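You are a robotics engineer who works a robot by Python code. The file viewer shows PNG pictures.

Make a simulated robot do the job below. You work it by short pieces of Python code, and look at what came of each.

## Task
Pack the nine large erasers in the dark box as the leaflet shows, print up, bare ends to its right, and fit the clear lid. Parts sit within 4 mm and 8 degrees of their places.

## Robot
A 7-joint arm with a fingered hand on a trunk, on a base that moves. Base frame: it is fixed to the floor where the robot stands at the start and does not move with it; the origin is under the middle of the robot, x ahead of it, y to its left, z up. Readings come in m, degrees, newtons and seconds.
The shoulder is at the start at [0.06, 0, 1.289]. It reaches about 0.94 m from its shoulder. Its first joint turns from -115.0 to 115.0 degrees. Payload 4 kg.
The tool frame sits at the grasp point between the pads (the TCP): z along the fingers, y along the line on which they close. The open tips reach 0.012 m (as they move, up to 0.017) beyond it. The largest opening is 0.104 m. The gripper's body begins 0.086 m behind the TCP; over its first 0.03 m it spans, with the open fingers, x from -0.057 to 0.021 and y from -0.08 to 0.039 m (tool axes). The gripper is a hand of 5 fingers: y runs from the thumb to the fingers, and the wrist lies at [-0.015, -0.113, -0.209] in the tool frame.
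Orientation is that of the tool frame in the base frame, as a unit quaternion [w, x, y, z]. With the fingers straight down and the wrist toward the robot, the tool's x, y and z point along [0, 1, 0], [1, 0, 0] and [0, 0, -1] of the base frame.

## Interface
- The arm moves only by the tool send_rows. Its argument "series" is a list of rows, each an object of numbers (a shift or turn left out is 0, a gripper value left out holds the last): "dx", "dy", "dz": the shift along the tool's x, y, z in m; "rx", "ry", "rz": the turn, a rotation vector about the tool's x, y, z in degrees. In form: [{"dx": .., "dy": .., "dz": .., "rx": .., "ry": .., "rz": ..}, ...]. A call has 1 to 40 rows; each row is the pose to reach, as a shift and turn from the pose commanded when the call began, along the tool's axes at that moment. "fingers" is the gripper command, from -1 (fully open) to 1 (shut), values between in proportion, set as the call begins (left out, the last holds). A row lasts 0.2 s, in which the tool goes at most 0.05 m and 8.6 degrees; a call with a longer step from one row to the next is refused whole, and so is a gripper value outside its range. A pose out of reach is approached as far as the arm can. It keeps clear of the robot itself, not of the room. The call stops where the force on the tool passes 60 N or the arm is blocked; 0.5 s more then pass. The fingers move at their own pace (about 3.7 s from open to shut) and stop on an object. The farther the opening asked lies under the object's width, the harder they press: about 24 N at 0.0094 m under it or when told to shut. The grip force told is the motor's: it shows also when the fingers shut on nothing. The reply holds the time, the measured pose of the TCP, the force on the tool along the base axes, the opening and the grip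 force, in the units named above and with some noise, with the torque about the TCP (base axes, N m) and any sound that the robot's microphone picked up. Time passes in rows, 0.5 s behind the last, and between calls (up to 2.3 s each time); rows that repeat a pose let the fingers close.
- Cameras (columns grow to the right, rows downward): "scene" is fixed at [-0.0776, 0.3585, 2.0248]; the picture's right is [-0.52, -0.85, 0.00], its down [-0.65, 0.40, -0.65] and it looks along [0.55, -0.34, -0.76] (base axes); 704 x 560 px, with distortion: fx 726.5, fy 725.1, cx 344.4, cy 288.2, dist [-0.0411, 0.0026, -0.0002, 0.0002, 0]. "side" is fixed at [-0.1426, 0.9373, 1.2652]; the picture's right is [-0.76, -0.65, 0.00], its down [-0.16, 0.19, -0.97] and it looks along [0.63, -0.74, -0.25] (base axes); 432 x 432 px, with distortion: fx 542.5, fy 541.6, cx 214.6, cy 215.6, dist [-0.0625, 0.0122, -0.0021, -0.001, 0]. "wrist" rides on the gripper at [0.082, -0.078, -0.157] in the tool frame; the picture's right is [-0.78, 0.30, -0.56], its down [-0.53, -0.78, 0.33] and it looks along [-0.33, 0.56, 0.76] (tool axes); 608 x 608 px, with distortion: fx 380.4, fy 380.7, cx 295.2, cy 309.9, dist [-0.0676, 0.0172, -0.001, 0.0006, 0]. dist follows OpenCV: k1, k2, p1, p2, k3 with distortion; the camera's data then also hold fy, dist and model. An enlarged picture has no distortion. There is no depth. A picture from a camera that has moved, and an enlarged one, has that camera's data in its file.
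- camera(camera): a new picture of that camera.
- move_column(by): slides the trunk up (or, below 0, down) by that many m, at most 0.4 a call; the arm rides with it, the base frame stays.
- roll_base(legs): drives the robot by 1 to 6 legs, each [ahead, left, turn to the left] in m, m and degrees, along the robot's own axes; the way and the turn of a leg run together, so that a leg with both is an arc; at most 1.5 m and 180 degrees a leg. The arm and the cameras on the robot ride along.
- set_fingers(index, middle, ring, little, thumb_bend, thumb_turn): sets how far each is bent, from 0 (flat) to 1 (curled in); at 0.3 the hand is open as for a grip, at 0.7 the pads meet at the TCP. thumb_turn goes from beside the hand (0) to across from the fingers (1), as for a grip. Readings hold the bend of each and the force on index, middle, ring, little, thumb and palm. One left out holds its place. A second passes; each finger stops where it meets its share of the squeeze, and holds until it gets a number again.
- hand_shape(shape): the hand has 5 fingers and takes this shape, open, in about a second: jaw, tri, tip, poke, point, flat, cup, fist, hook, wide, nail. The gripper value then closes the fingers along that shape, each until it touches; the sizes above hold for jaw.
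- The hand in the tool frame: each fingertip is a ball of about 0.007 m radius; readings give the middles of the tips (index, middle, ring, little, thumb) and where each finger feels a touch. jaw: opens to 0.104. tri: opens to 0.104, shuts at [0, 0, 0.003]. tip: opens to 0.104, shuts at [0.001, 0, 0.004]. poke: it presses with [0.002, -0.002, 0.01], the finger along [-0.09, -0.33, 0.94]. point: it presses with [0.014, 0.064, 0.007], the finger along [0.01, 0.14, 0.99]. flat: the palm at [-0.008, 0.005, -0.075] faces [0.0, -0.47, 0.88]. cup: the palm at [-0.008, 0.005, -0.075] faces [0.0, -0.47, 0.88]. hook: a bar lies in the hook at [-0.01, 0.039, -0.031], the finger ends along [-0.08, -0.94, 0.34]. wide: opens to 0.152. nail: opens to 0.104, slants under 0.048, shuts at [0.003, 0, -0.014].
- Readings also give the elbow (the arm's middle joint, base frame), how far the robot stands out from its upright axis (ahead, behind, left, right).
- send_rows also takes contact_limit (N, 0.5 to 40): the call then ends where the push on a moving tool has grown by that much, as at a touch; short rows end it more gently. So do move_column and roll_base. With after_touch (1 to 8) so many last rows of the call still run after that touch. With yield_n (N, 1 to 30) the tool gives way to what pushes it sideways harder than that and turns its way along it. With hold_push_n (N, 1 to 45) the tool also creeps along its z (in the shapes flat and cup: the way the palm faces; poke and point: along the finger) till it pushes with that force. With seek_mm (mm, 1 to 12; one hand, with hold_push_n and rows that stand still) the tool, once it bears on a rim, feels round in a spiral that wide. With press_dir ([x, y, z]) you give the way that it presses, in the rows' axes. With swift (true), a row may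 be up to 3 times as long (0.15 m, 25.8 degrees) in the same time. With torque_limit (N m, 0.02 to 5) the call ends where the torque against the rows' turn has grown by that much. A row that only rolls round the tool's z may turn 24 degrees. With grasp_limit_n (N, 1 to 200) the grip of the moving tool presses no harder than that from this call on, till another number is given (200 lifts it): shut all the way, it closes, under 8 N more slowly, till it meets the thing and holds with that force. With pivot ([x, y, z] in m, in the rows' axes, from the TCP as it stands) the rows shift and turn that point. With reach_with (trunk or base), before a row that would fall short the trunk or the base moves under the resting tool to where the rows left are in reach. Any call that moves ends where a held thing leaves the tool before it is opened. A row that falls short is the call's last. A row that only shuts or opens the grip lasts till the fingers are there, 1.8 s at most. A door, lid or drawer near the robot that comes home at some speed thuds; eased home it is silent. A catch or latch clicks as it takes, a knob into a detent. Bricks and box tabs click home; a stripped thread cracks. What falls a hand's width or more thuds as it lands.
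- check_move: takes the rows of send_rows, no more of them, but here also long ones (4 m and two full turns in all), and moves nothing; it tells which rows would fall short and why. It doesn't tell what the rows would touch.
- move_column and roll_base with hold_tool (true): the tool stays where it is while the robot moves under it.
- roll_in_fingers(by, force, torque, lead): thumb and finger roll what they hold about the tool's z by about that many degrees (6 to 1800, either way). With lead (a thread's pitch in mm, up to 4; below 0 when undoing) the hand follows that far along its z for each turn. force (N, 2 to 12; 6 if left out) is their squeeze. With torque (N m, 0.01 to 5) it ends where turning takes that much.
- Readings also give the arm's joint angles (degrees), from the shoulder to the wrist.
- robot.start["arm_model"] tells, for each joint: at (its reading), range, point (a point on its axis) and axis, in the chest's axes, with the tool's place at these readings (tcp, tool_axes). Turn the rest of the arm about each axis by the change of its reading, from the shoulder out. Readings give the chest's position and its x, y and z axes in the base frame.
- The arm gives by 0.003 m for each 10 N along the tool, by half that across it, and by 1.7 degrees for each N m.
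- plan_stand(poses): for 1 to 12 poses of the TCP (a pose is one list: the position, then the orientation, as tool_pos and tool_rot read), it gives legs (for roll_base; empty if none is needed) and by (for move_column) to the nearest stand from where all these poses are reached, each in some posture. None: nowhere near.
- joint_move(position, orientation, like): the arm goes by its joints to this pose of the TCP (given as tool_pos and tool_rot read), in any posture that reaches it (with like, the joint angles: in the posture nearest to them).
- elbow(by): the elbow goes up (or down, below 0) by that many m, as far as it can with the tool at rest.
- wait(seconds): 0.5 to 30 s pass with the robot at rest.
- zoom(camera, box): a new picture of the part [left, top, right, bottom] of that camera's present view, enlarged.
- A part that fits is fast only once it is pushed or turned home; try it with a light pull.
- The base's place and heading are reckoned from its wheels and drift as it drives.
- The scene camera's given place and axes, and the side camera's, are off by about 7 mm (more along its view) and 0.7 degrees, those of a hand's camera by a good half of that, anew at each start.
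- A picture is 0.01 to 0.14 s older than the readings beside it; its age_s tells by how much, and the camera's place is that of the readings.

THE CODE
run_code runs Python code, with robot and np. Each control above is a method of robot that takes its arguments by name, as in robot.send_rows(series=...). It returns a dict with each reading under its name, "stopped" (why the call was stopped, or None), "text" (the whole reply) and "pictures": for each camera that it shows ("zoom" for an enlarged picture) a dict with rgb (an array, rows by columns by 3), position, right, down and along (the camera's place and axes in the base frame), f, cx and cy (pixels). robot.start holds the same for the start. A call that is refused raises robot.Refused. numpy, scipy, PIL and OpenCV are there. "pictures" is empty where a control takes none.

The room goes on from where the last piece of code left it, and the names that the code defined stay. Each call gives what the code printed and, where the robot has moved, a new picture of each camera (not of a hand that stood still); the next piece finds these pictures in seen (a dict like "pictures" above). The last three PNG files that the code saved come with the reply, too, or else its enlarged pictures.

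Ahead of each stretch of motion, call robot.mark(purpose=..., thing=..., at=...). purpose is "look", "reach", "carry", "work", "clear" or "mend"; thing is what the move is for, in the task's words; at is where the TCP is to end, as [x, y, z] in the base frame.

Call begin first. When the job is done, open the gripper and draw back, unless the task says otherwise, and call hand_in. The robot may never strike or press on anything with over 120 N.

Request:
begin()

```text
The code runs in /workdir/runs/start0.
t: 0.0
tool_pos: [0.2592, -0.364, 1.0417]
tool_rot: [-0.001, 0.707, 0.707, 0.0]
wrist_force: [-0.1, 0.1, -0.5]
wrist_torque: [-0.04, -0.01, -0.02]
gripper_width: 0.1037
grasp_force: 0.1
shape: jaw
bend: [0.3, 0.3, 0.3, 0.3, 0.3, 0.97]
finger forces: [0.0, 0.1, 0.1, 0.0, 0.0, 0.0]
fingertips: [[0.0058, 0.0576, 0.0038], [-0.0116, 0.06, 0.0039], [-0.0278, 0.0592, 0.0001], [-0.0427, 0.0571, -0.0197], [0.0002, -0.0586, 0.0013]]
joint angles: [87.9, 40.0, 12.8, 112.2, -123.2, -34.1, 51.7]
elbow: [0.0705, -0.2246, 1.5589]
trunk travel left (down, up): [-0.869, 0.121]
robot x, y, heading: [0.0013, 0.002, 0.1]
stands out: [0.335, 0.276, 0.276, 0.44]
chest position: [-0.0001, -0.0001, 1.2875]
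chest axes: [[1.0, 0.0, -0.0003], [0.0, 1.0, 0.0009], [0.0003, -0.0009, 1.0]]
at 0 s; pictures: scene, wrist, side
```

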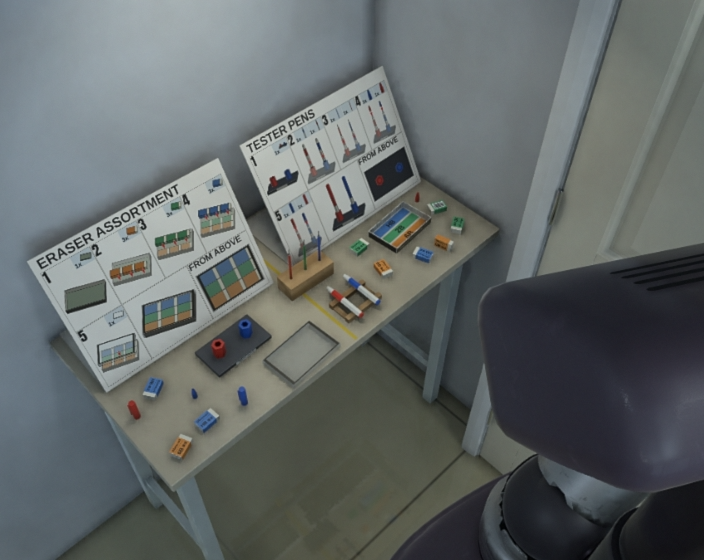

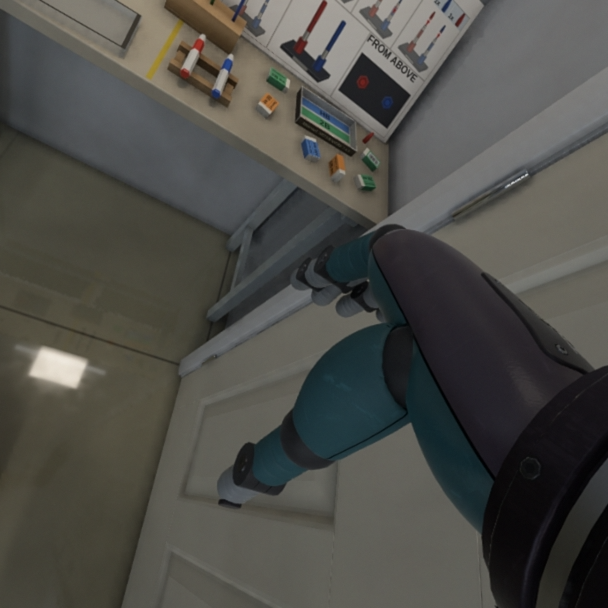

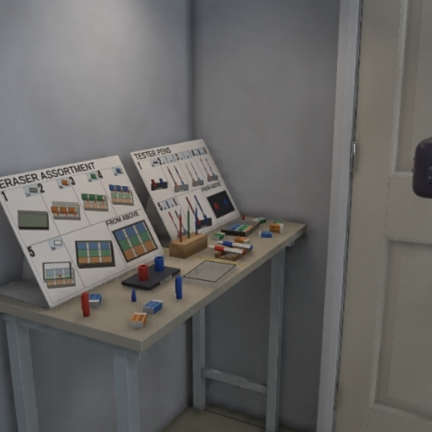

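```python
from PIL import Image
import cv2
def Z(cam, box, name):
    r = robot.zoom(camera=cam, box=box)
    p = r['pictures']['zoom']
    Image.fromarray(p['rgb']).save(name)
    return p
z1=Z('scene',[20,150,280,400],'z1.png')
z2=Z('scene',[340,170,490,290],'z2.png')
z3=Z('scene',[110,340,270,470],'z3.png')
print({k:(v if k!='rgb' else v.shape) for k,v in z1.items()})
print(robot.start.keys())
print(robot.start['arm_model'])
print({k:(v if k!='rgb' else v.shape) for k,v in robot.start['pictures']['wrist'].items()})
print({k:(v if k!='rgb' else v.shape) for k,v in robot.start['pictures']['scene'].items()})
```

```text
{'position': array([-0.0776,  0.3585,  2.0248]), 'right': array([-0.5194, -0.8545,  0.    ]), 'down': array([-0.6526,  0.3967, -0.6456]), 'along': array([ 0.5517, -0.3354, -0.7637]), 'f': 1617.4, 'cx': 788.4, 'cy': 311.2, 'age_s': 0.036, 'rgb': (563, 704, 3)}
dict_keys(['stopped', 'text', 't', 'tool_pos', 'tool_rot', 'wrist_force', 'wrist_torque', 'gripper_width', 'grasp_force', 'shape', 'bend', 'finger forces', 'fingertips', 'joint angles', 'elbow', 'trunk travel left (down, up)', 'robot x, y, heading', 'stands out', 'chest position', 'chest axes', 'pictures', 'arm_model'])
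{'at': [87.88, 40.01, 12.76, 112.24, -123.19, -34.11, 51.73], 'range': [[-112.0, 112.0], [-18.0, 155.0], [-147.0, 147.0], [2.0, 152.0], [-164.0, 164.0], [-115.0, 115.0], [-172.0, 172.0]], 'point': [[0.0597, 0.001, -0.0999], [0.0596, 0.0011, 0.0001], [0.0621, -0.0663, 0.0806], [0.0679, -0.2235, 0.2684], [0.0927, -0.2729, 0.171], [0.1453, -0.3779, -0.0361], [0.1874, -0.3779, -0.0919]], 'axis': [[0.0003, -0.0009, -1.0], [0.9993, 0.037, 0.0003], [0.0236, -0.6419, 0.7665], [0.9683, 0.2053, 0.1421], [0.2212, -0.441, -0.8698], [-0.6271, 0.6188, -0.4732], [0.602, -0.0006, -0.7985]], 'slides': [False, False, False, False, False, False, False], 'tcp': [0.2588, -0.363, -0.2453], 'tool_axes': [[-0.0003, 1.0, -0.0009], [1.0, 0.0003, 0.0002], [0.0002, -0.0009, -1.0]]}
{'position': array([ 0.1826, -0.2833,  1.1998]), 'right': array([ 0.2958, -0.7765,  0.5564]), 'down': array([-0.7766, -0.5347, -0.3331]), 'along': array([ 0.5562, -0.3337, -0.7612]), 'f': 380.4, 'cx': 295.2, 'cy': 309.9, 'fy': 380.7, 'dist': array([-0.0676,  0.0172, -0.001 ,  0.0006,  0.    ]), 'model': 'radial', 'age_s': 0.029, 'rgb': (608, 608, 3)}
{'position': array([-0.0776,  0.3585,  2.0248]), 'right': array([-0.5194, -0.8545,  0.    ]), 'down': array([-0.6526,  0.3967, -0.6456]), 'along': array([ 0.5517, -0.3354, -0.7637]), 'f': 726.5, 'cx': 344.4, 'cy': 288.2, 'fy': 725.1, 'dist': array([-0.0411,  0.0026, -0.0002,  0.0002,  0.    ]), 'model': 'radial', 'age_s': 0.036, 'rgb': (560, 704, 3)}
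at 0 s; pictures: z1.png, z2.png, z3.png
```

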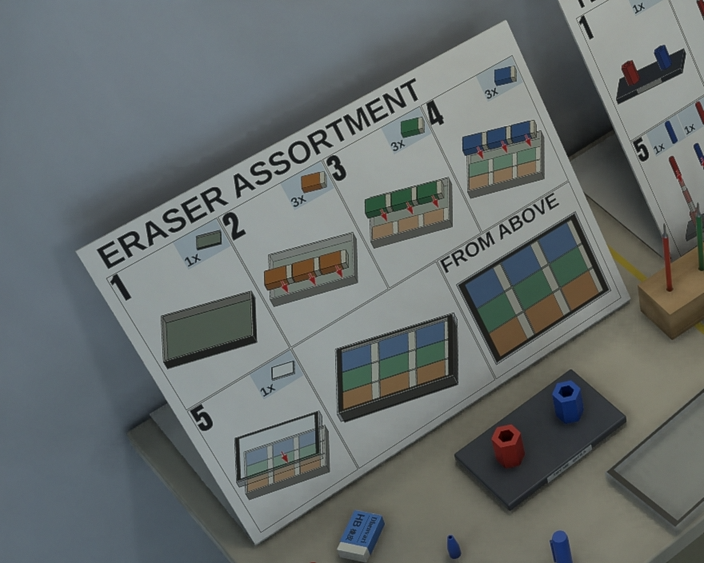

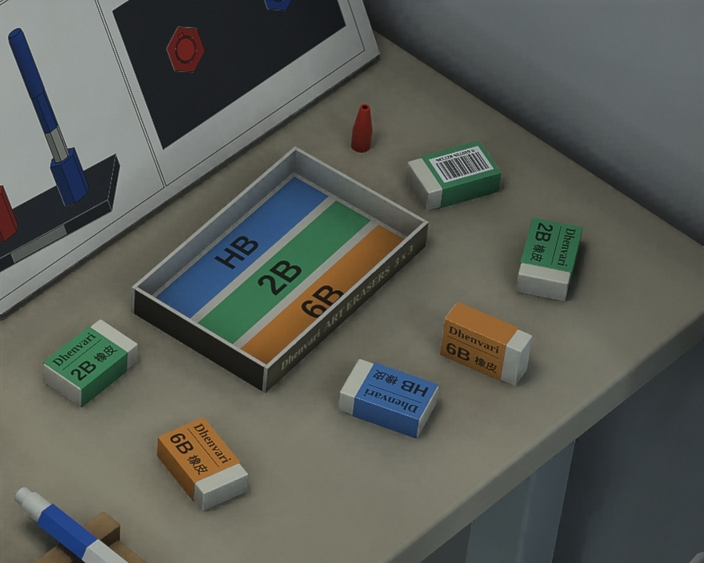

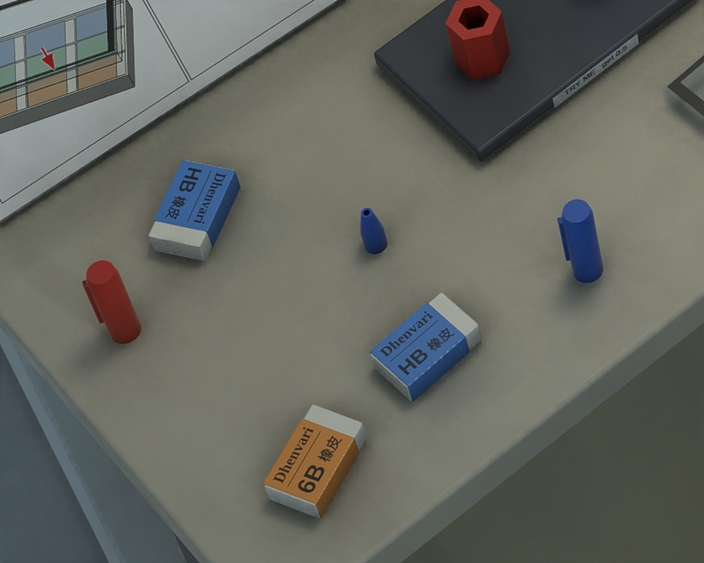

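```python
z4=Z('scene',[250,300,370,396],'z4.png')
z5=Z('scene',[70,230,270,390],'z5.png')
z6=Z('scene',[50,165,250,325],'z6.png')
```

```text
at 0 s; pictures: z4.png, z5.png, z6.png
```

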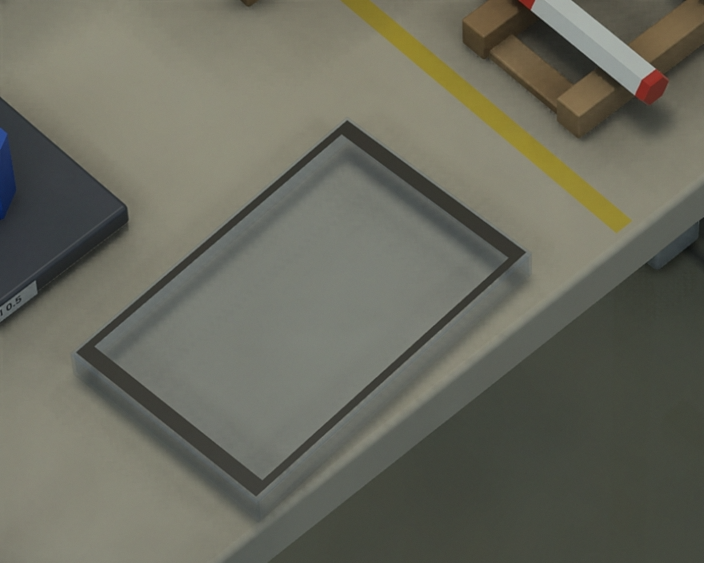

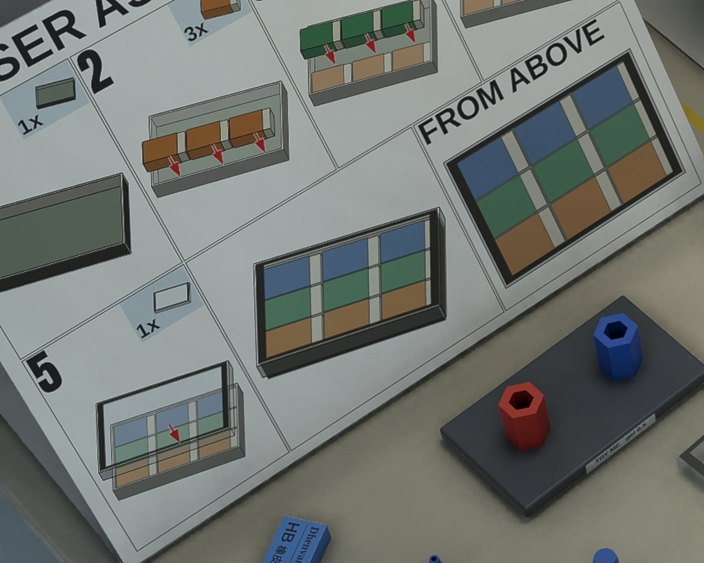

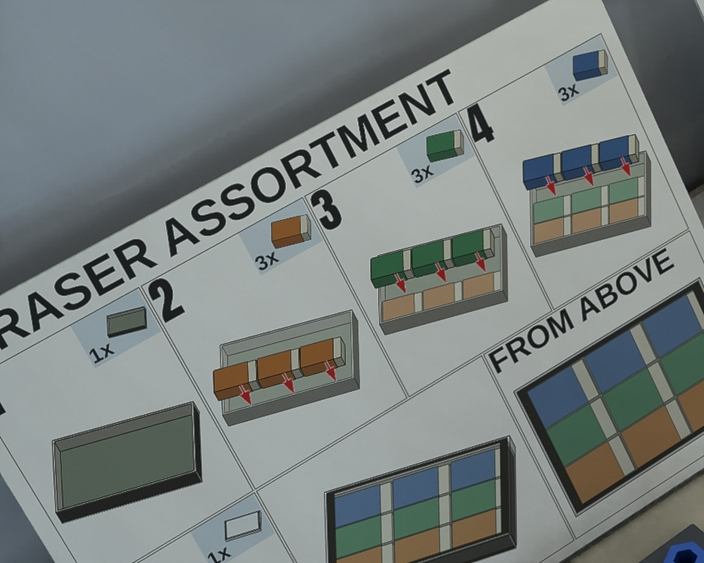

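```python
z7=Z('side',[210,190,300,280],'z7.png')
z8=Z('side',[170,230,250,310],'z8.png')
z9=Z('wrist',[250,60,400,210],'z9.png')
```

```text
at 0 s; pictures: z7.png, z8.png, z9.png
```

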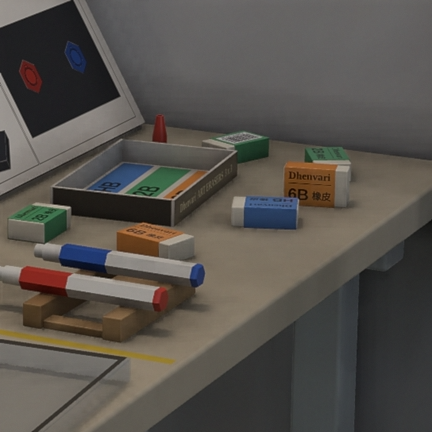

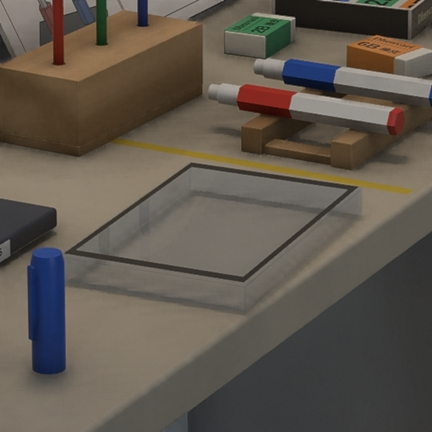

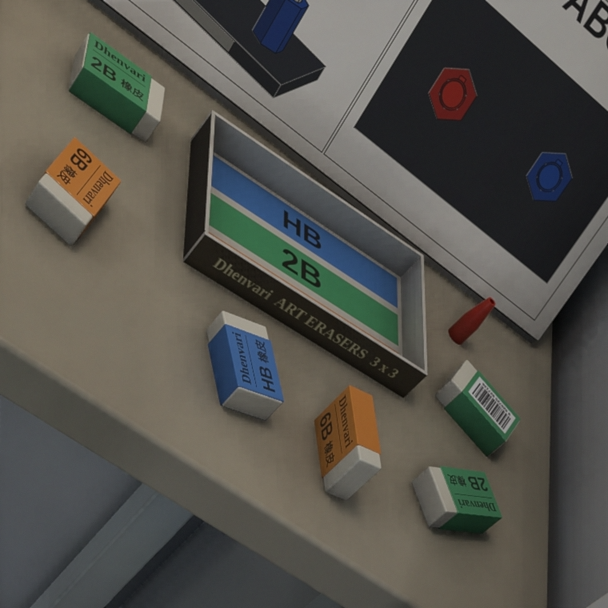

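```python
np.set_printoptions(precision=4, suppress=True, linewidth=160)
from scipy.spatial.transform import Rotation as Rot
from scipy.optimize import least_squares
def ray(p,uv):
    u,v=uv
    if 'dist' in p:
        K=np.array([[p['f'],0,p['cx']],[0,p.get('fy',p['f']),p['cy']],[0,0,1.]])
        x,y=cv2.undistortPoints(np.array([[[u,v]]],float),K,np.array(p['dist']))[0,0]
    else:
        x,y=(u-p['cx'])/p['f'],(v-p['cy'])/p['f']
    d=np.array(p['right'])*x+np.array(p['down'])*y+np.array(p['along'])
    return np.array(p['position']),d/np.linalg.norm(d)
def proj(p,X):
    X=np.atleast_2d(X)-np.array(p['position'])
    c=np.stack([X@p['right'],X@p['down'],X@p['along']],1)
    if 'dist' in p:
        K=np.array([[p['f'],0,p['cx']],[0,p.get('fy',p['f']),p['cy']],[0,0,1.]])
        return cv2.projectPoints(c,np.zeros(3),np.zeros(3),K,np.array(p['dist']))[0][:,0]
    return np.stack([p['f']*c[:,0]/c[:,2]+p['cx'],p['f']*c[:,1]/c[:,2]+p['cy']],1)
def tri(obs):
    A=np.zeros((3,3));b=np.zeros(3);rs=[]
    for p,uv in obs:
        o,d=ray(p,uv);M=np.eye(3)-np.outer(d,d);A+=M;b+=M@o;rs.append((o,M))
    X=np.linalg.solve(A,b)
    return X,np.array([np.linalg.norm(M@(X-o)) for o,M in rs])
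def onz(p,uv,z):
    o,d=ray(p,uv);return o+d*(z-o[2])/d[2]
S=dict(A=(134,287),B=(266,367),C=(428,222),D=(296,148))
W=dict(A=(213,112),B=(206,231),C=(426,375),D=(424,256))
D=dict(A=(53,186),B=(173,199),C=(237,150),D=(124,140))
for k in S:
    print(k,tri([(z2,S[k]),(z9,W[k]),(z7,D[k])]),tri([(z2,S[k]),(z9,W[k])])[0])
print('B0',tri([(z2,(266,391)),(z9,(184,261)),(z7,(173,225))]))
for a,b in [((76,353),(66,253)),((257,495),(245,281)),((528,252),(360,186)),((348,121),(192,163))]:
    print(tri([(z4,a),(z8,b)]))
sc=robot.start['pictures']['scene']
for uv in [(176,487),(499,230),(50,341)]:
    print(onz(sc,uv,0.75))
```

```text
A (array([ 0.9053, -0.3085,  0.811 ]), array([0.0115, 0.0059, 0.0134])) [ 0.9133 -0.3069  0.813 ]
B (array([ 0.8262, -0.334 ,  0.8108]), array([0.0112, 0.0059, 0.0128])) [ 0.8334 -0.3326  0.8129]
C (array([ 0.8696, -0.4629,  0.8084]), array([0.011 , 0.006 , 0.0127])) [ 0.8805 -0.4634  0.8072]
D (array([ 0.9487, -0.4365,  0.8091]), array([0.0113, 0.0061, 0.0146])) [ 0.9593 -0.436   0.8099]
B0 (array([ 0.8261, -0.3347,  0.793 ]), array([0.0114, 0.0061, 0.0124]))
(array([0.7208, 0.0581, 0.798 ]), array([0.0094, 0.0094]))
(array([0.6369, 0.0327, 0.7982]), array([0.0092, 0.0092]))
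(array([ 0.6764, -0.0986,  0.7973]), array([0.0094, 0.0094]))
(array([ 0.7613, -0.0734,  0.7965]), array([0.0094, 0.0094]))
[0.5896 0.3222 0.75  ]
[ 0.8061 -0.6256  0.75  ]
[1.0475 0.4253 0.75  ]
at 0 s; pictures: none, as the robot has not moved
```

```python
E0={'G1':(z2,[(43,362),(81,389),(138,346),(101,320)]),
'O1':(z2,[(203,417),(157,437),(202,494),(248,473)]),
'B1':(z2,[(420,420),(439,383),(360,359),(340,394)]),
'O2':(z2,[(456,302),(443,320),(519,352),(532,335)]),
'G2':(z2,[(582,226),(532,217),(517,275),(568,283)]),
'G3':(z2,[(501,171),(482,141),(408,161),(427,193)]),
'B2':(z3,[(235,170),(184,160),(149,235),(203,247)]),
'B3':(z3,[(370,353),(409,387),(481,326),(443,293)]),
'O3':(z3,[(265,484),(317,504),(363,423),(312,404)])}
for k,(p,c) in E0.items():
    z=0.79+(0.026 if k=='O2' else 0.013)
    P=np.array([onz(p,uv,z) for uv in c])
    ax=(P[2]+P[3]-P[0]-P[1])/2
    print(k,P.mean(0),'L',np.linalg.norm(ax).round(4),'W',np.linalg.norm((P[1]+P[2]-P[0]-P[3])/2).round(4),'bare dir',np.degrees(np.arctan2(ax[1],ax[0])).round(1))
P=np.array([onz(z2,S[k],0.808) for k in 'ABCD']);print(P,P.mean(0),np.linalg.norm(P-np.roll(P,1,0),axis=1)); ax=P[2]+P[3]-P[0]-P[1];print(np.degrees(np.arctan2(ax[1],ax[0])))
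P=np.array([onz(z4,uv,0.80) for uv in [(76,353),(257,495),(528,252),(348,121)]]);print(P,P.mean(0),np.linalg.norm(P-np.roll(P,1,0),axis=1)); ax=P[2]+P[3]-P[0]-P[1];print(np.degrees(np.arctan2(ax[1],ax[0])))
for uv in [(176,487),(499,230),(50,341),(421,181),(272,283),(107,391),(290,265)]:
    print(uv,onz(sc,uv,0.79))
print('floor');
for uv in [(436,400),(470,455),(400,375),(480,452),(130,505)]:
    print(uv,onz(sc,uv,0.0))
z10=Z('side',[70,260,190,350],'z10.png')
z11=Z('scene',[265,225,395,335],'z11.png')
z12=Z('side',[160,130,280,270],'z12.png')
```

```text
G1 [ 0.8984 -0.2752  0.803 ] L 0.041 W 0.0258 bare dir -76.1
O1 [ 0.8134 -0.2856  0.803 ] L 0.042 W 0.0263 bare dir 177.9
B1 [ 0.8021 -0.3883  0.803 ] L 0.0415 W 0.0267 bare dir 34.8
O2 [ 0.8017 -0.4457  0.816 ] L 0.042 W 0.0142 bare dir -153.4
G2 [ 0.8388 -0.5141  0.803 ] L 0.0431 W 0.0259 bare dir 133.1
G3 [ 0.9142 -0.5091  0.803 ] L 0.043 W 0.0248 bare dir 80.4
B2 [0.783  0.2799 0.803 ] L 0.042 W 0.0259 bare dir 137.1
B3 [0.6614 0.2178 0.803 ] L 0.0419 W 0.0257 bare dir -74.3
O3 [0.6349 0.2825 0.803 ] L 0.0414 W 0.0255 bare dir -51.9
[[ 0.9225 -0.3159  0.808 ]
 [ 0.8422 -0.3417  0.808 ]
 [ 0.8837 -0.4696  0.808 ]
 [ 0.9645 -0.443   0.808 ]] [ 0.9032 -0.3925  0.808 ] [0.1339 0.0844 0.1345 0.085 ]
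-71.85719188523814
[[ 0.7289  0.0628  0.8   ]
 [ 0.645   0.037   0.8   ]
 [ 0.6842 -0.0941  0.8   ]
 [ 0.7685 -0.0684  0.8   ]] [ 0.7067 -0.0157  0.8   ] [0.1371 0.0878 0.1368 0.0881]
-73.28518300773399
(176, 487) [0.5686 0.3233 0.79  ]
(499, 230) [ 0.7784 -0.5948  0.79  ]
(50, 341) [1.0122 0.4232 0.79  ]
(421, 181) [ 1.0192 -0.5366  0.79  ]
(272, 283) [ 0.9117 -0.0531  0.79  ]
(107, 391) [0.8305 0.3613 0.79  ]
(290, 265) [ 0.9386 -0.1136  0.79  ]
floor
(436, 400) [ 0.826  -0.5374  0.    ]
(470, 455) [ 0.6122 -0.5112  0.    ]
(400, 375) [ 0.9666 -0.4921  0.    ]
(480, 452) [ 0.6042 -0.5437  0.    ]
(130, 505) [0.9991 0.4393 0.    ]
at 0 s; pictures: z10.png, z11.png, z12.png
```

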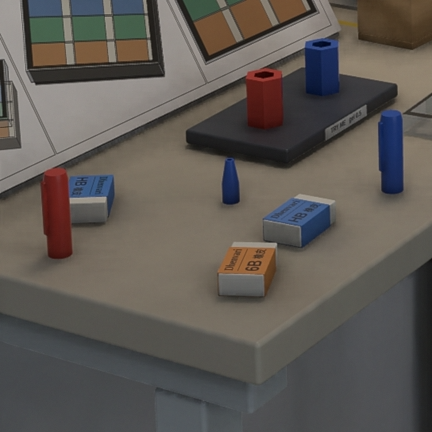

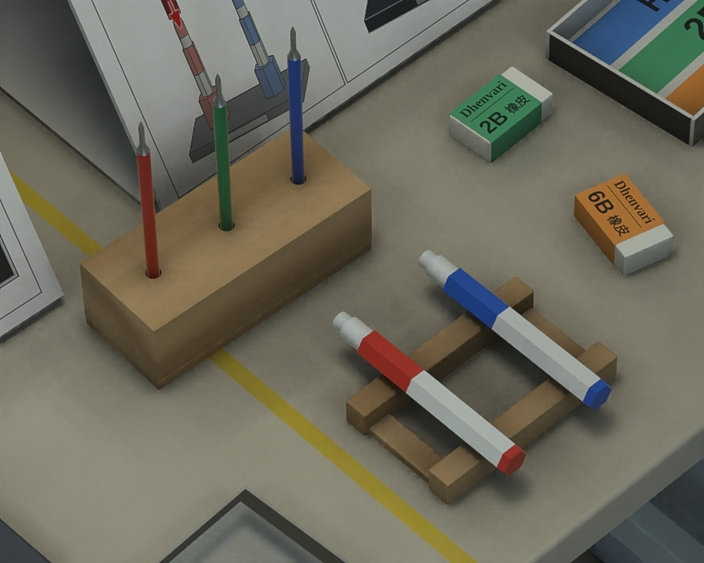

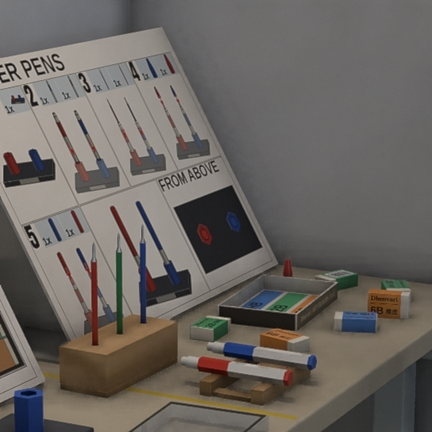

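```python
wr=robot.start['pictures']['wrist']; sd=robot.start['pictures']['side']
for uv in [(180,378),(150,495),(122,604),(180,362),(208,340),(228,250),(0,120)]:
    print(uv,onz(wr,uv,0))
print('corner',tri([(sc,(371,30)),(sd,(192,100))]))
print('hinge',tri([(sc,(557,205)),(sd,(355,165)),(wr,(490,196))]))
print('leaflet2 top right',tri([(sc,(383,67)),(sd,(204,138))]))
print('leaflet2 top left',tri([(sc,(240,144)),(sd,(131,152))]))
print('leaflet1 top right',tri([(sc,(219,158)),(sd,(118,155))]))
print('leaflet2 bottom right',onz(z2,(380,58),0.79), 'left', onz(z11,(160,213),0.79))
print('refills',tri([(z11,(142,123)),(z12,(93,242))]),tri([(z11,(293,28)),(z12,(142,225))]))
print('red cone',onz(z2,(361,146),0.79),tri([(z2,(365,106)),(z7,(160,115))]))
print('blue cone',onz(z3,(375,245),0.79),'blue cap',onz(z3,(588,270),0.79),'red cap',onz(z3,(125,332),0.79),tri([(z3,(102,272)),(z10,(56,172))]))
print('pens',onz(z11,(598,395),0.815),onz(z11,(428,262),0.815),onz(z11,(512,460),0.815),onz(z11,(616,375),0.79),onz(z11,(533,307),0.79))
AM=robot.start['arm_model']
def fk(q,full=False):
    Rm=np.eye(3);t=np.zeros(3);pts=[]
    for i in range(7):
        a=np.array(AM['axis'][i]);a=a/np.linalg.norm(a);p=np.array(AM['point'][i])
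        Ri=Rot.from_rotvec(a*np.radians(q[i]-AM['at'][i])).as_matrix()
        pts.append(Rm@p+t)
        t=Rm@(p-Ri@p)+t;Rm=Rm@Ri
    P=Rm@np.array(AM['tcp'])+t;Rt=Rm@np.array(AM['tool_axes']).T
    return (P,Rt,np.array(pts)) if full else (P,Rt)
print(fk([0,0,0,0,0,0,0],True))
print(fk([0,90,0,0,0,0,0],True))
```

```text
(180, 378) [ 0.5765 -0.5168  0.    ]
(150, 495) [ 0.2373 -0.5936  0.    ]
(122, 604) [-0.0179 -0.6495  0.    ]
(180, 362) [ 0.623  -0.4926  0.    ]
(208, 340) [ 0.7412 -0.5419  0.    ]
(228, 250) [ 1.1135 -0.4491  0.    ]
(0, 120) [1.0137 0.3848 0.    ]
corner (array([ 1.1325, -0.4434,  1.1849]), array([0.0016, 0.0016]))
hinge (array([ 0.5935, -0.5464,  1.0267]), array([0.0132, 0.0268, 0.0155]))
leaflet2 top right (array([ 1.1491, -0.5049,  1.0548]), array([0.0112, 0.0112]))
leaflet2 top left (array([ 1.0641, -0.0907,  1.0559]), array([0.0109, 0.0109]))
leaflet1 top right (array([ 1.051 , -0.0339,  1.0536]), array([0.0087, 0.0087]))
leaflet2 bottom right [ 1.0152 -0.5341  0.79  ] left [ 0.9314 -0.1159  0.79  ]
refills (array([ 0.8646, -0.0877,  0.9183]), array([0.0087, 0.0087])) (array([ 0.88  , -0.1681,  0.9172]), array([0.0093, 0.0093]))
red cone [ 0.9633 -0.4852  0.79  ] (array([ 0.9609, -0.4953,  0.8078]), array([0.0107, 0.0107]))
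blue cone [0.7269 0.2158 0.79  ] blue cap [0.6638 0.1377 0.79  ] red cap [0.7434 0.3309 0.79  ] (array([0.7398, 0.3248, 0.8348]), array([0.0081, 0.0081]))
pens [ 0.7251 -0.2143  0.815 ] [ 0.8256 -0.1918  0.815 ] [ 0.7145 -0.1649  0.815 ] [ 0.7469 -0.2388  0.79  ] [ 0.798  -0.2288  0.79  ]
(array([0.0947, 0.0171, 0.9355]), array([[ 0.    , -0.7988,  0.6016],
       [ 1.    ,  0.0006,  0.0008],
       [-0.001 ,  0.6016,  0.7988]]), array([[ 0.0597,  0.001 , -0.0999],
       [ 0.0597,  0.001 ,  0.0001],
       [ 0.0596,  0.0011,  0.1051],
       [ 0.0595,  0.0014,  0.3501],
       [ 0.0595,  0.0015,  0.4621],
       [ 0.0594,  0.0018,  0.7002],
       [ 0.0594,  0.0019,  0.7701]]))
(array([ 0.9951,  0.0162, -0.0349]), array([[-0.0002,  0.6016,  0.7988],
       [ 1.    ,  0.0008, -0.0004],
       [-0.0009,  0.7988, -0.6016]]), array([[ 0.0597,  0.001 , -0.0999],
       [ 0.0597,  0.001 ,  0.0001],
       [ 0.1647,  0.001 ,  0.0001],
       [ 0.4097,  0.0011,  0.0002],
       [ 0.5216,  0.0011,  0.0003],
       [ 0.7597,  0.0012,  0.0003],
       [ 0.8296,  0.0012,  0.0004]]))
at 0 s; pictures: none, as the robot has not moved
```

```python
z13=Z('scene',[330,300,530,480],'z13.png')
z14=Z('wrist',[130,170,350,390],'z14.png')
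z15=Z('side',[150,230,352,432],'z15.png')
def hor(obs):
    A=[];b=[]
    for p,uv in obs:
        o,d=ray(p,uv);n=np.array([-d[1],d[0]]);n/=np.linalg.norm(n);A.append(n);b.append(n@o[:2])
    return np.linalg.lstsq(np.array(A),np.array(b),rcond=None)[0]
print(hor([(sc,(371,30)),(sd,(192,100))]))
print(hor([(sc,(540,150)),(sd,(339,100)),(wr,(450,180))]))
```

```text
[ 1.1417 -0.4512]
[ 0.6187 -0.4945]
at 0 s; pictures: z13.png, z14.png, z15.png
```

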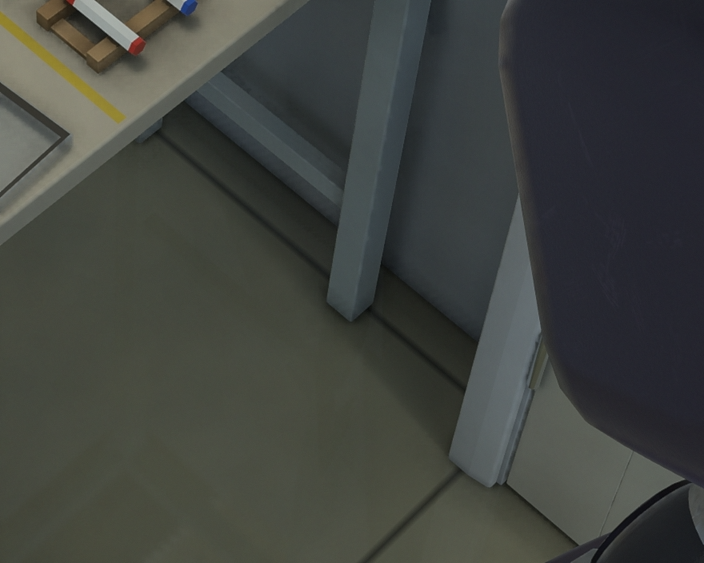

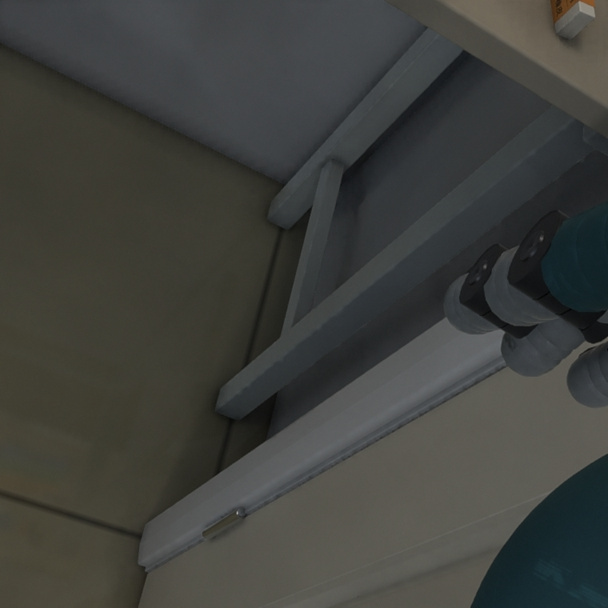

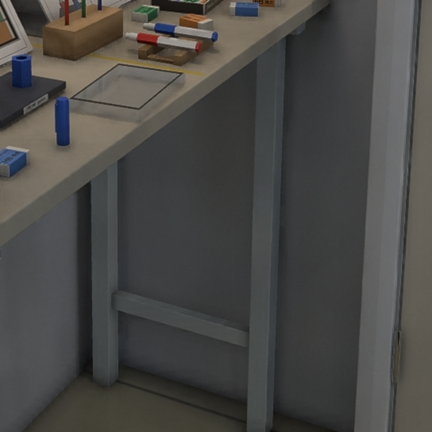

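```python
for n,p,uv in [('wall',z13,(388,270)),('wall',z13,(478,342)),('frame front-left',z13,(449,459)),('frame',z13,(488,488)),('door',z13,(510,484)),('door',z13,(580,545)),('leg',z13,(352,322)),('leg',z13,(327,302)),
               ('w frame',z14,(143,524)),('w frame2',z14,(138,562)),('w door',z14,(147,572)),('w door',z14,(138,606)),('w wall',z14,(267,438)),('w wall',z14,(277,400)),('w back wall',z14,(0,45)),('w back wall',z14,(280,183)),('w leg',z14,(216,413)),
               ('s wall',z15,(275,415)),('s wall',z15,(120,378)),('s corner',z15,(82,370))]:
    X=onz(p,uv,0);print(n,X, 'n',round(X[:2]@[.975,.223],3),'t',round(X[:2]@[-.223,.975],3))
for n,X in [('table FR',[0.7784,-0.5948]),('table BR',[1.0192,-0.5366]),('G2',[0.8388,-0.5141]),('G3',[.9142,-.5091]),('box',[.9032,-.3925]),('table FL',[0.5686,0.3233])]:
    X=np.array(X);print(n,'n',round(X[:2]@[.975,.223],3),'t',round(X[:2]@[-.223,.975],3))
```

```text
wall [ 0.857 -0.584  0.   ] n 0.705 t -0.76
wall [ 0.7384 -0.6115  0.    ] n 0.584 t -0.761
frame front-left [ 0.6475 -0.505   0.    ] n 0.519 t -0.637
frame [ 0.6024 -0.5186  0.    ] n 0.472 t -0.64
door [ 0.5946 -0.5398  0.    ] n 0.459 t -0.659
door [ 0.5084 -0.5573  0.    ] n 0.371 t -0.657
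leg [ 0.8252 -0.5145  0.    ] n 0.69 t -0.686
leg [ 0.8583 -0.5063  0.    ] n 0.724 t -0.685
w frame [ 0.629  -0.4898  0.    ] n 0.504 t -0.618
w frame2 [ 0.5858 -0.506   0.    ] n 0.458 t -0.624
w door [ 0.5805 -0.5209  0.    ] n 0.45 t -0.637
w door [ 0.5406 -0.5301  0.    ] n 0.409 t -0.637
w wall [ 0.8135 -0.5784  0.    ] n 0.664 t -0.745
w wall [ 0.8702 -0.5676  0.    ] n 0.722 t -0.747
w back wall [ 1.0945 -0.0322  0.    ] n 1.06 t -0.275
w back wall [ 1.1814 -0.4263  0.    ] n 1.057 t -0.679
w leg [ 0.8055 -0.5036  0.    ] n 0.673 t -0.671
s wall [ 0.807  -0.5512  0.    ] n 0.664 t -0.717
s wall [ 1.0877 -0.4557  0.    ] n 0.959 t -0.687
s corner [ 1.1588 -0.4283  0.    ] n 1.034 t -0.676
table FR n 0.626 t -0.754
table BR n 0.874 t -0.75
G2 n 0.703 t -0.688
G3 n 0.778 t -0.7
box n 0.793 t -0.584
table FL n 0.626 t 0.188
at 0 s; pictures: none, as the robot has not moved
```

```python
rs=[robot.camera(camera='side') for i in range(8)]
print(rs[0].keys()); print(rs[0]['text'])
try:
    print(np.array([r['tool_pos'] for r in rs])); print(np.array([r['tool_rot'] for r in rs])); print([r['t'] for r in rs])
except Exception as e: print(e)
RA=12.9
Rr=Rot.from_euler('z',RA,degrees=True).as_matrix()
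def room(n,t,z=0): return Rr@np.array([n,t,z])
def toroom(X): return np.asarray(X)@Rr
R0=np.array([[0,1,0],[1,0,0],[0,0,-1.]]).T
def ori(psi,tilt=0,pitch=0):
    # psi: heading of tool y (base frame); tilt>0: body leans to tool +x (camera side); pitch>0: body leans to -y
    return Rot.from_euler('z',psi,degrees=True).as_matrix()@R0@Rot.from_euler('x',-pitch,degrees=True).as_matrix()@Rot.from_euler('y',-tilt,degrees=True).as_matrix()
print(ori(0,30)@[0,0,-1],ori(0,0,10)@[0,0,-1])
def quat(Rm):
    x,y,z,w=Rot.from_matrix(Rm).as_quat();return [float(w),float(x),float(y),float(z)]
def mat(q): return Rot.from_quat([q[1],q[2],q[3],q[0]]).as_matrix()
def ik(P,Rm,chest,head,q0=None):
    Rc=Rot.from_euler('z',head,degrees=True).as_matrix()
    Pc=Rc.T@(np.array(P)-chest);Rt=Rc.T@Rm
    w=Pc+Rt@[-0.015,-0.113,-0.209]
    az=np.degrees(np.arctan2(w[1],w[0]-0.06))
    if q0 is None: q0=[-az,40,0,80,0,40,0]
    def f(q):
        p,r=fk(q);return np.r_[(p-Pc)*10,Rot.from_matrix(r.T@Rt).as_rotvec(),q[2]*1e-3]
    best=None
    for q7 in (0,-120,120):
        qq=np.array(q0,float);qq[6]=q7
        s=least_squares(f,qq,bounds=([-112,-40,-147,2,-180,0,-200],[112,155,147,170,180,140,200]))
        if best is None or s.cost<best.cost-1e-9 or (abs(s.cost-best.cost)<1e-9 and abs(s.x[6])<abs(best.x[6])): best=s
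    return best.x.round(0),round(best.cost,5),toroom(np.array(P)+Rm@[-0.015,-0.113,-0.209]).round(3)
ch=room(0.26,-0.27,0.95)
T={'O3':(0.682,0.134,25,0),'box':(0.793,-0.584,5,0),'O1':(0.729,-0.46,-105,0),'O2':(0.682,-0.613,14,60),'O2p':(0.763,-0.543,95,-30),'G2':(0.703,-0.688,-60,10),'G2p':(0.79,-0.54,95,10),
'G3':(0.778,-0.70,-22,35),'G3b':(0.778,-0.70,-112,-30),'B1':(0.695,-0.557,22,0),'B1p':(0.82,-0.584,-85,0),'B1w':(0.695,-0.557,112,0),'B2':(0.826,0.098,124,0),'B2b':(0.826,0.098,-56,0),'lid':(0.686,-0.173,4,0)}
for k,(n,t,ps,ti) in T.items():
    print(k,*ik(room(n,t,0.805),ori(ps+RA,ti),ch,RA))
```

```text
dict_keys(['stopped', 'text', 'taken', 'pictures'])
taken
'tool_pos'
[0.    0.5   0.866] [-0.1736  0.      0.9848]
O3 [-52.  30.  -0. 103. -51.  21.  71.] 0.0 [0.586 0.073 1.014]
box [ 43.  38.   0.  89.  49.  37. -84.] 0.0 [ 0.682 -0.609  1.014]
O1 [ 10.  30.  -0. 103. -44.  59. 122.] 0.0 [ 0.744 -0.347  1.014]
O2 [ 44.  30.  -0. 130. 169.  47. 113.] 0.0 [ 0.53  -0.472  0.922]
O2p [  33.   75.    0.   24.   16.  124. -115.] 0.0 [ 0.89  -0.645  0.978]
G2 [ 42.  34.  -0.  96. -51.  24.  57.] 0.0 [ 0.665 -0.579  1.013]
G2p [  40.   53.    0.   61.   32.   88. -146.] 0.0 [ 0.778 -0.654  1.013]
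G3 [ 36.  40.  -0.  91. -85.  17.  51.] 0.0 [ 0.714 -0.558  0.985]
G3b [ 36.  40.  -0.  93. -73.  31. 147.] 0.0 [ 0.711 -0.551  0.978]
B1 [  51.   31.    0.  101.   50.   48. -108.] 0.0 [ 0.596 -0.613  1.014]
B1p [ 23.  41.  -0.  84. -47.  46.  93.] 0.0 [ 0.795 -0.473  1.014]
B1w [  42.   50.    0.   67.   15.   97. -157.] 0.0 [ 0.751 -0.656  1.014]
B2 [ -26.   62.    0.   44.   37.   82. -106.] 0.0 [0.902 0.013 1.014]
B2b [-46.  58.  -0.  53. -36.  81. 112.] 0.0 [0.75  0.183 1.014]
lid [-16.   9.  -0. 134. -89.   7.  99.] 0.0 [ 0.574 -0.196  1.014]
at 0 s; pictures: none, as the robot has not moved
```

```python
ch0=np.array([0,0,1.2875])
P1=np.array([0.44,-0.10,1.26]);R1=ori(0)
q1,c,w=ik(P1,R1,ch0,0);print(q1,c,w)
qs=np.array(robot.start['joint angles'])
for s in np.linspace(0,1,6):
    p,r,pts=fk(qs+(q1-qs)*s,True);print(toroom(p+ch0),r[:,2],toroom(pts[3]+ch0))
def rows_to(poses,P0,Rm0):
    out=[]
    for P,Rm in poses:
        d=Rm0.T@(np.array(P)-P0);rv=Rot.from_matrix(Rm0.T@Rm).as_rotvec(degrees=True)
        out.append(dict(dx=float(d[0]),dy=float(d[1]),dz=float(d[2]),rx=float(rv[0]),ry=float(rv[1]),rz=float(rv[2])))
    return out
P0=np.array(robot.start['tool_pos']);Rm0=mat(robot.start['tool_rot'])
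print(robot.check_move(series=rows_to([(P1,R1)],P0,Rm0)))
ps=[list(map(float,room(n,t,0.805)))+quat(ori(p+RA,ti)) for k,(n,t,p,ti) in T.items() if k in('O3','box','O1','O2','O2p','G2','G3','B2','lid')]
print(robot.plan_stand(poses=ps))
```

```text
[ 24.  -3.   0. 121.  29.  30. -45.] 0.0 [ 0.293 -0.185  1.469]
[ 0.1713 -0.4121  1.0424] [ 0.0006 -0.0022 -1.    ] [ 0.0162 -0.233   1.5559]
[ 0.2282 -0.4721  1.1023] [ 0.0096 -0.2993 -0.9541] [ 0.0647 -0.1942  1.5865]
[ 0.2679 -0.4794  1.1611] [-0.0574 -0.4452 -0.8936] [ 0.0929 -0.1431  1.6104]
[ 0.3048 -0.4315  1.2014] [-0.1169 -0.4242 -0.898 ] [ 0.098 -0.088  1.627]
[ 0.3521 -0.3347  1.2272] [-0.0985 -0.2666 -0.9588] [ 0.0804 -0.0379  1.636 ]
[ 0.4067 -0.1993  1.2648] [ 0.01   -0.0052 -0.9999] [ 0.0437 -0.0009  1.6371]
{'stopped': None, 'text': 'every row is in reach\nfingertips at the last pose, as now bent (base frame): [[0.498, -0.094, 1.258], [0.499, -0.111, 1.257], [0.499, -0.128, 1.261], [0.497, -0.143, 1.28], [0.381, -0.1, 1.259]]', 'every row is in reach': '', 'fingertips at the last pose, as now bent (base frame)': [[0.498, -0.094, 1.258], [0.499, -0.111, 1.257], [0.499, -0.128, 1.261], [0.497, -0.143, 1.28], [0.381, -0.1, 1.259]], 'pictures': {}}
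{'stopped': None, 'text': 'legs: [[0.525, -0.15, 0.0], [0.0, 0.0, 15.0]]\nby: 0.0', 'legs': [[0.525, -0.15, 0.0], [0.0, 0.0, 15.0]], 'by': 0.0, 'pictures': {}}
at 0 s; pictures: scene, wrist, side
```

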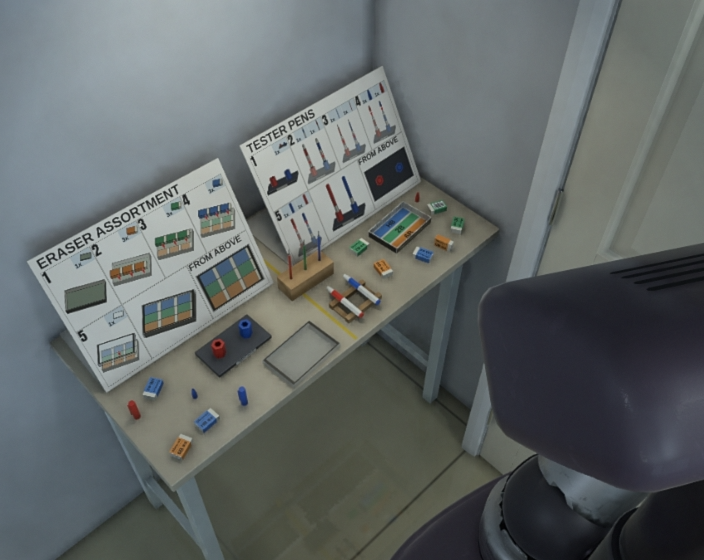

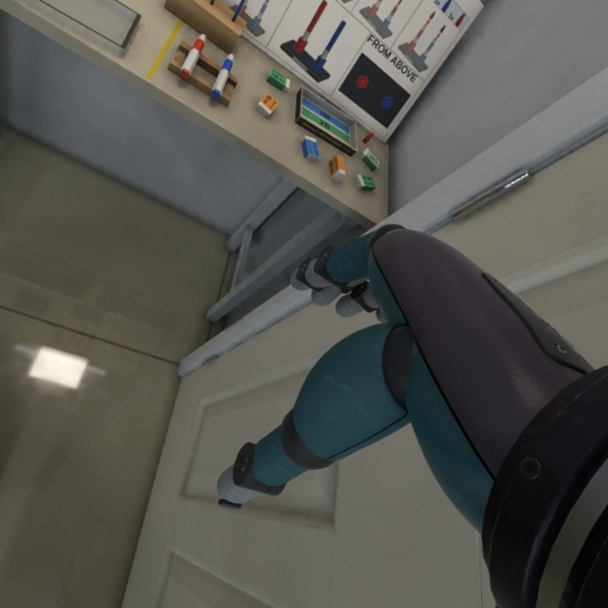

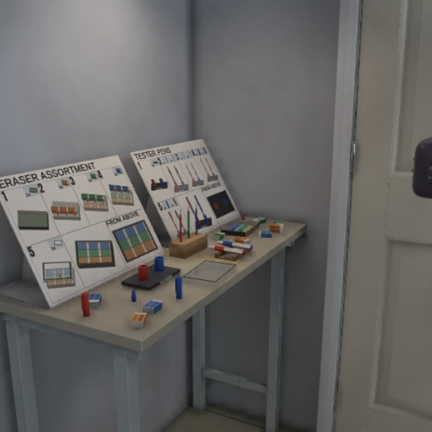

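```python
REF={}
C0={'G1':(0.8984,-0.2752),'O1':(0.8134,-0.2856),'B1':(0.8021,-0.3883),'O2':(0.8017,-0.4457),'G2':(0.8388,-0.5141),'G3':(0.9142,-0.5091),'B2':(0.783,0.2799),'B3':(0.6614,0.2178),'O3':(0.6349,0.2825),'box':(0.9032,-0.3925),'lid':(0.7067,-0.0157)}
def zoomat(cam,p,X,w):
    u,v=proj(p,X)[0];H,Wd=p['rgb'].shape[:2];h=w*H/Wd
    l=min(max(u-w/2,0),Wd-w);t=min(max(v-h/2,0),H-h)
    return robot.zoom(camera=cam,box=[float(l),float(t),float(l+w),float(t+h)])['pictures']['zoom']
for k,X in {'R':(0.865,-0.42,0.8),'R2':(0.86,-0.32,0.8),'lid':(0.7067,-0.0157,0.8),'L':(0.71,0.26,0.8),'L2':(0.66,0.24,0.8)}.items():
    REF['scene',k]=zoomat('scene',sc,X,118); REF['side',k]=zoomat('side',sd,X,72 if k[0]!='L' else 100)
REF['wrist','R']=zoomat('wrist',wr,(0.855,-0.42,0.81),102);REF['wrist','R2']=zoomat('wrist',wr,(0.86,-0.32,0.81),102)
Image.fromarray(REF['scene','R']['rgb']).save('a.png');Image.fromarray(REF['side','R']['rgb']).resize((864,864),Image.BICUBIC).save('b.png')
for q in ([0,0,0,30,0,60,0],[0,20,0,30,0,60,0],[0,40,0,30,0,60,0],[-50,15,0,30,0,60,0],[50,15,0,30,0,60,0]):
    p,r=fk(q);print(q,robot.check_move(series=rows_to([(p+ch0,r)],P0,Rm0))['text'].split('fingertips')[0])
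z=Z('scene',[380,230,704,560],'c.png')
```

```text
[0, 0, 0, 30, 0, 60, 0] would fall short: row 1 (row 1: joint 3 at its end (1 is at the shoulder); short by 0.375 m and 21.0 degrees; another posture of the arm reaches the last pose; with reach_with the robot looks for a place from which the rows are in reach)

[0, 20, 0, 30, 0, 60, 0] every row is in reach

[0, 40, 0, 30, 0, 60, 0] every row is in reach

[-50, 15, 0, 30, 0, 60, 0] would fall short: row 1 (row 1: joint 3, 6 at its end (1 is at the shoulder); short by 0.597 m and 34.0 degrees; another posture of the arm reaches the last pose; with reach_with the robot looks for a place from which the rows are in reach)

[50, 15, 0, 30, 0, 60, 0] every row is in reach
at 0 s; pictures: scene, wrist, side, a.png, b.png, c.png
```

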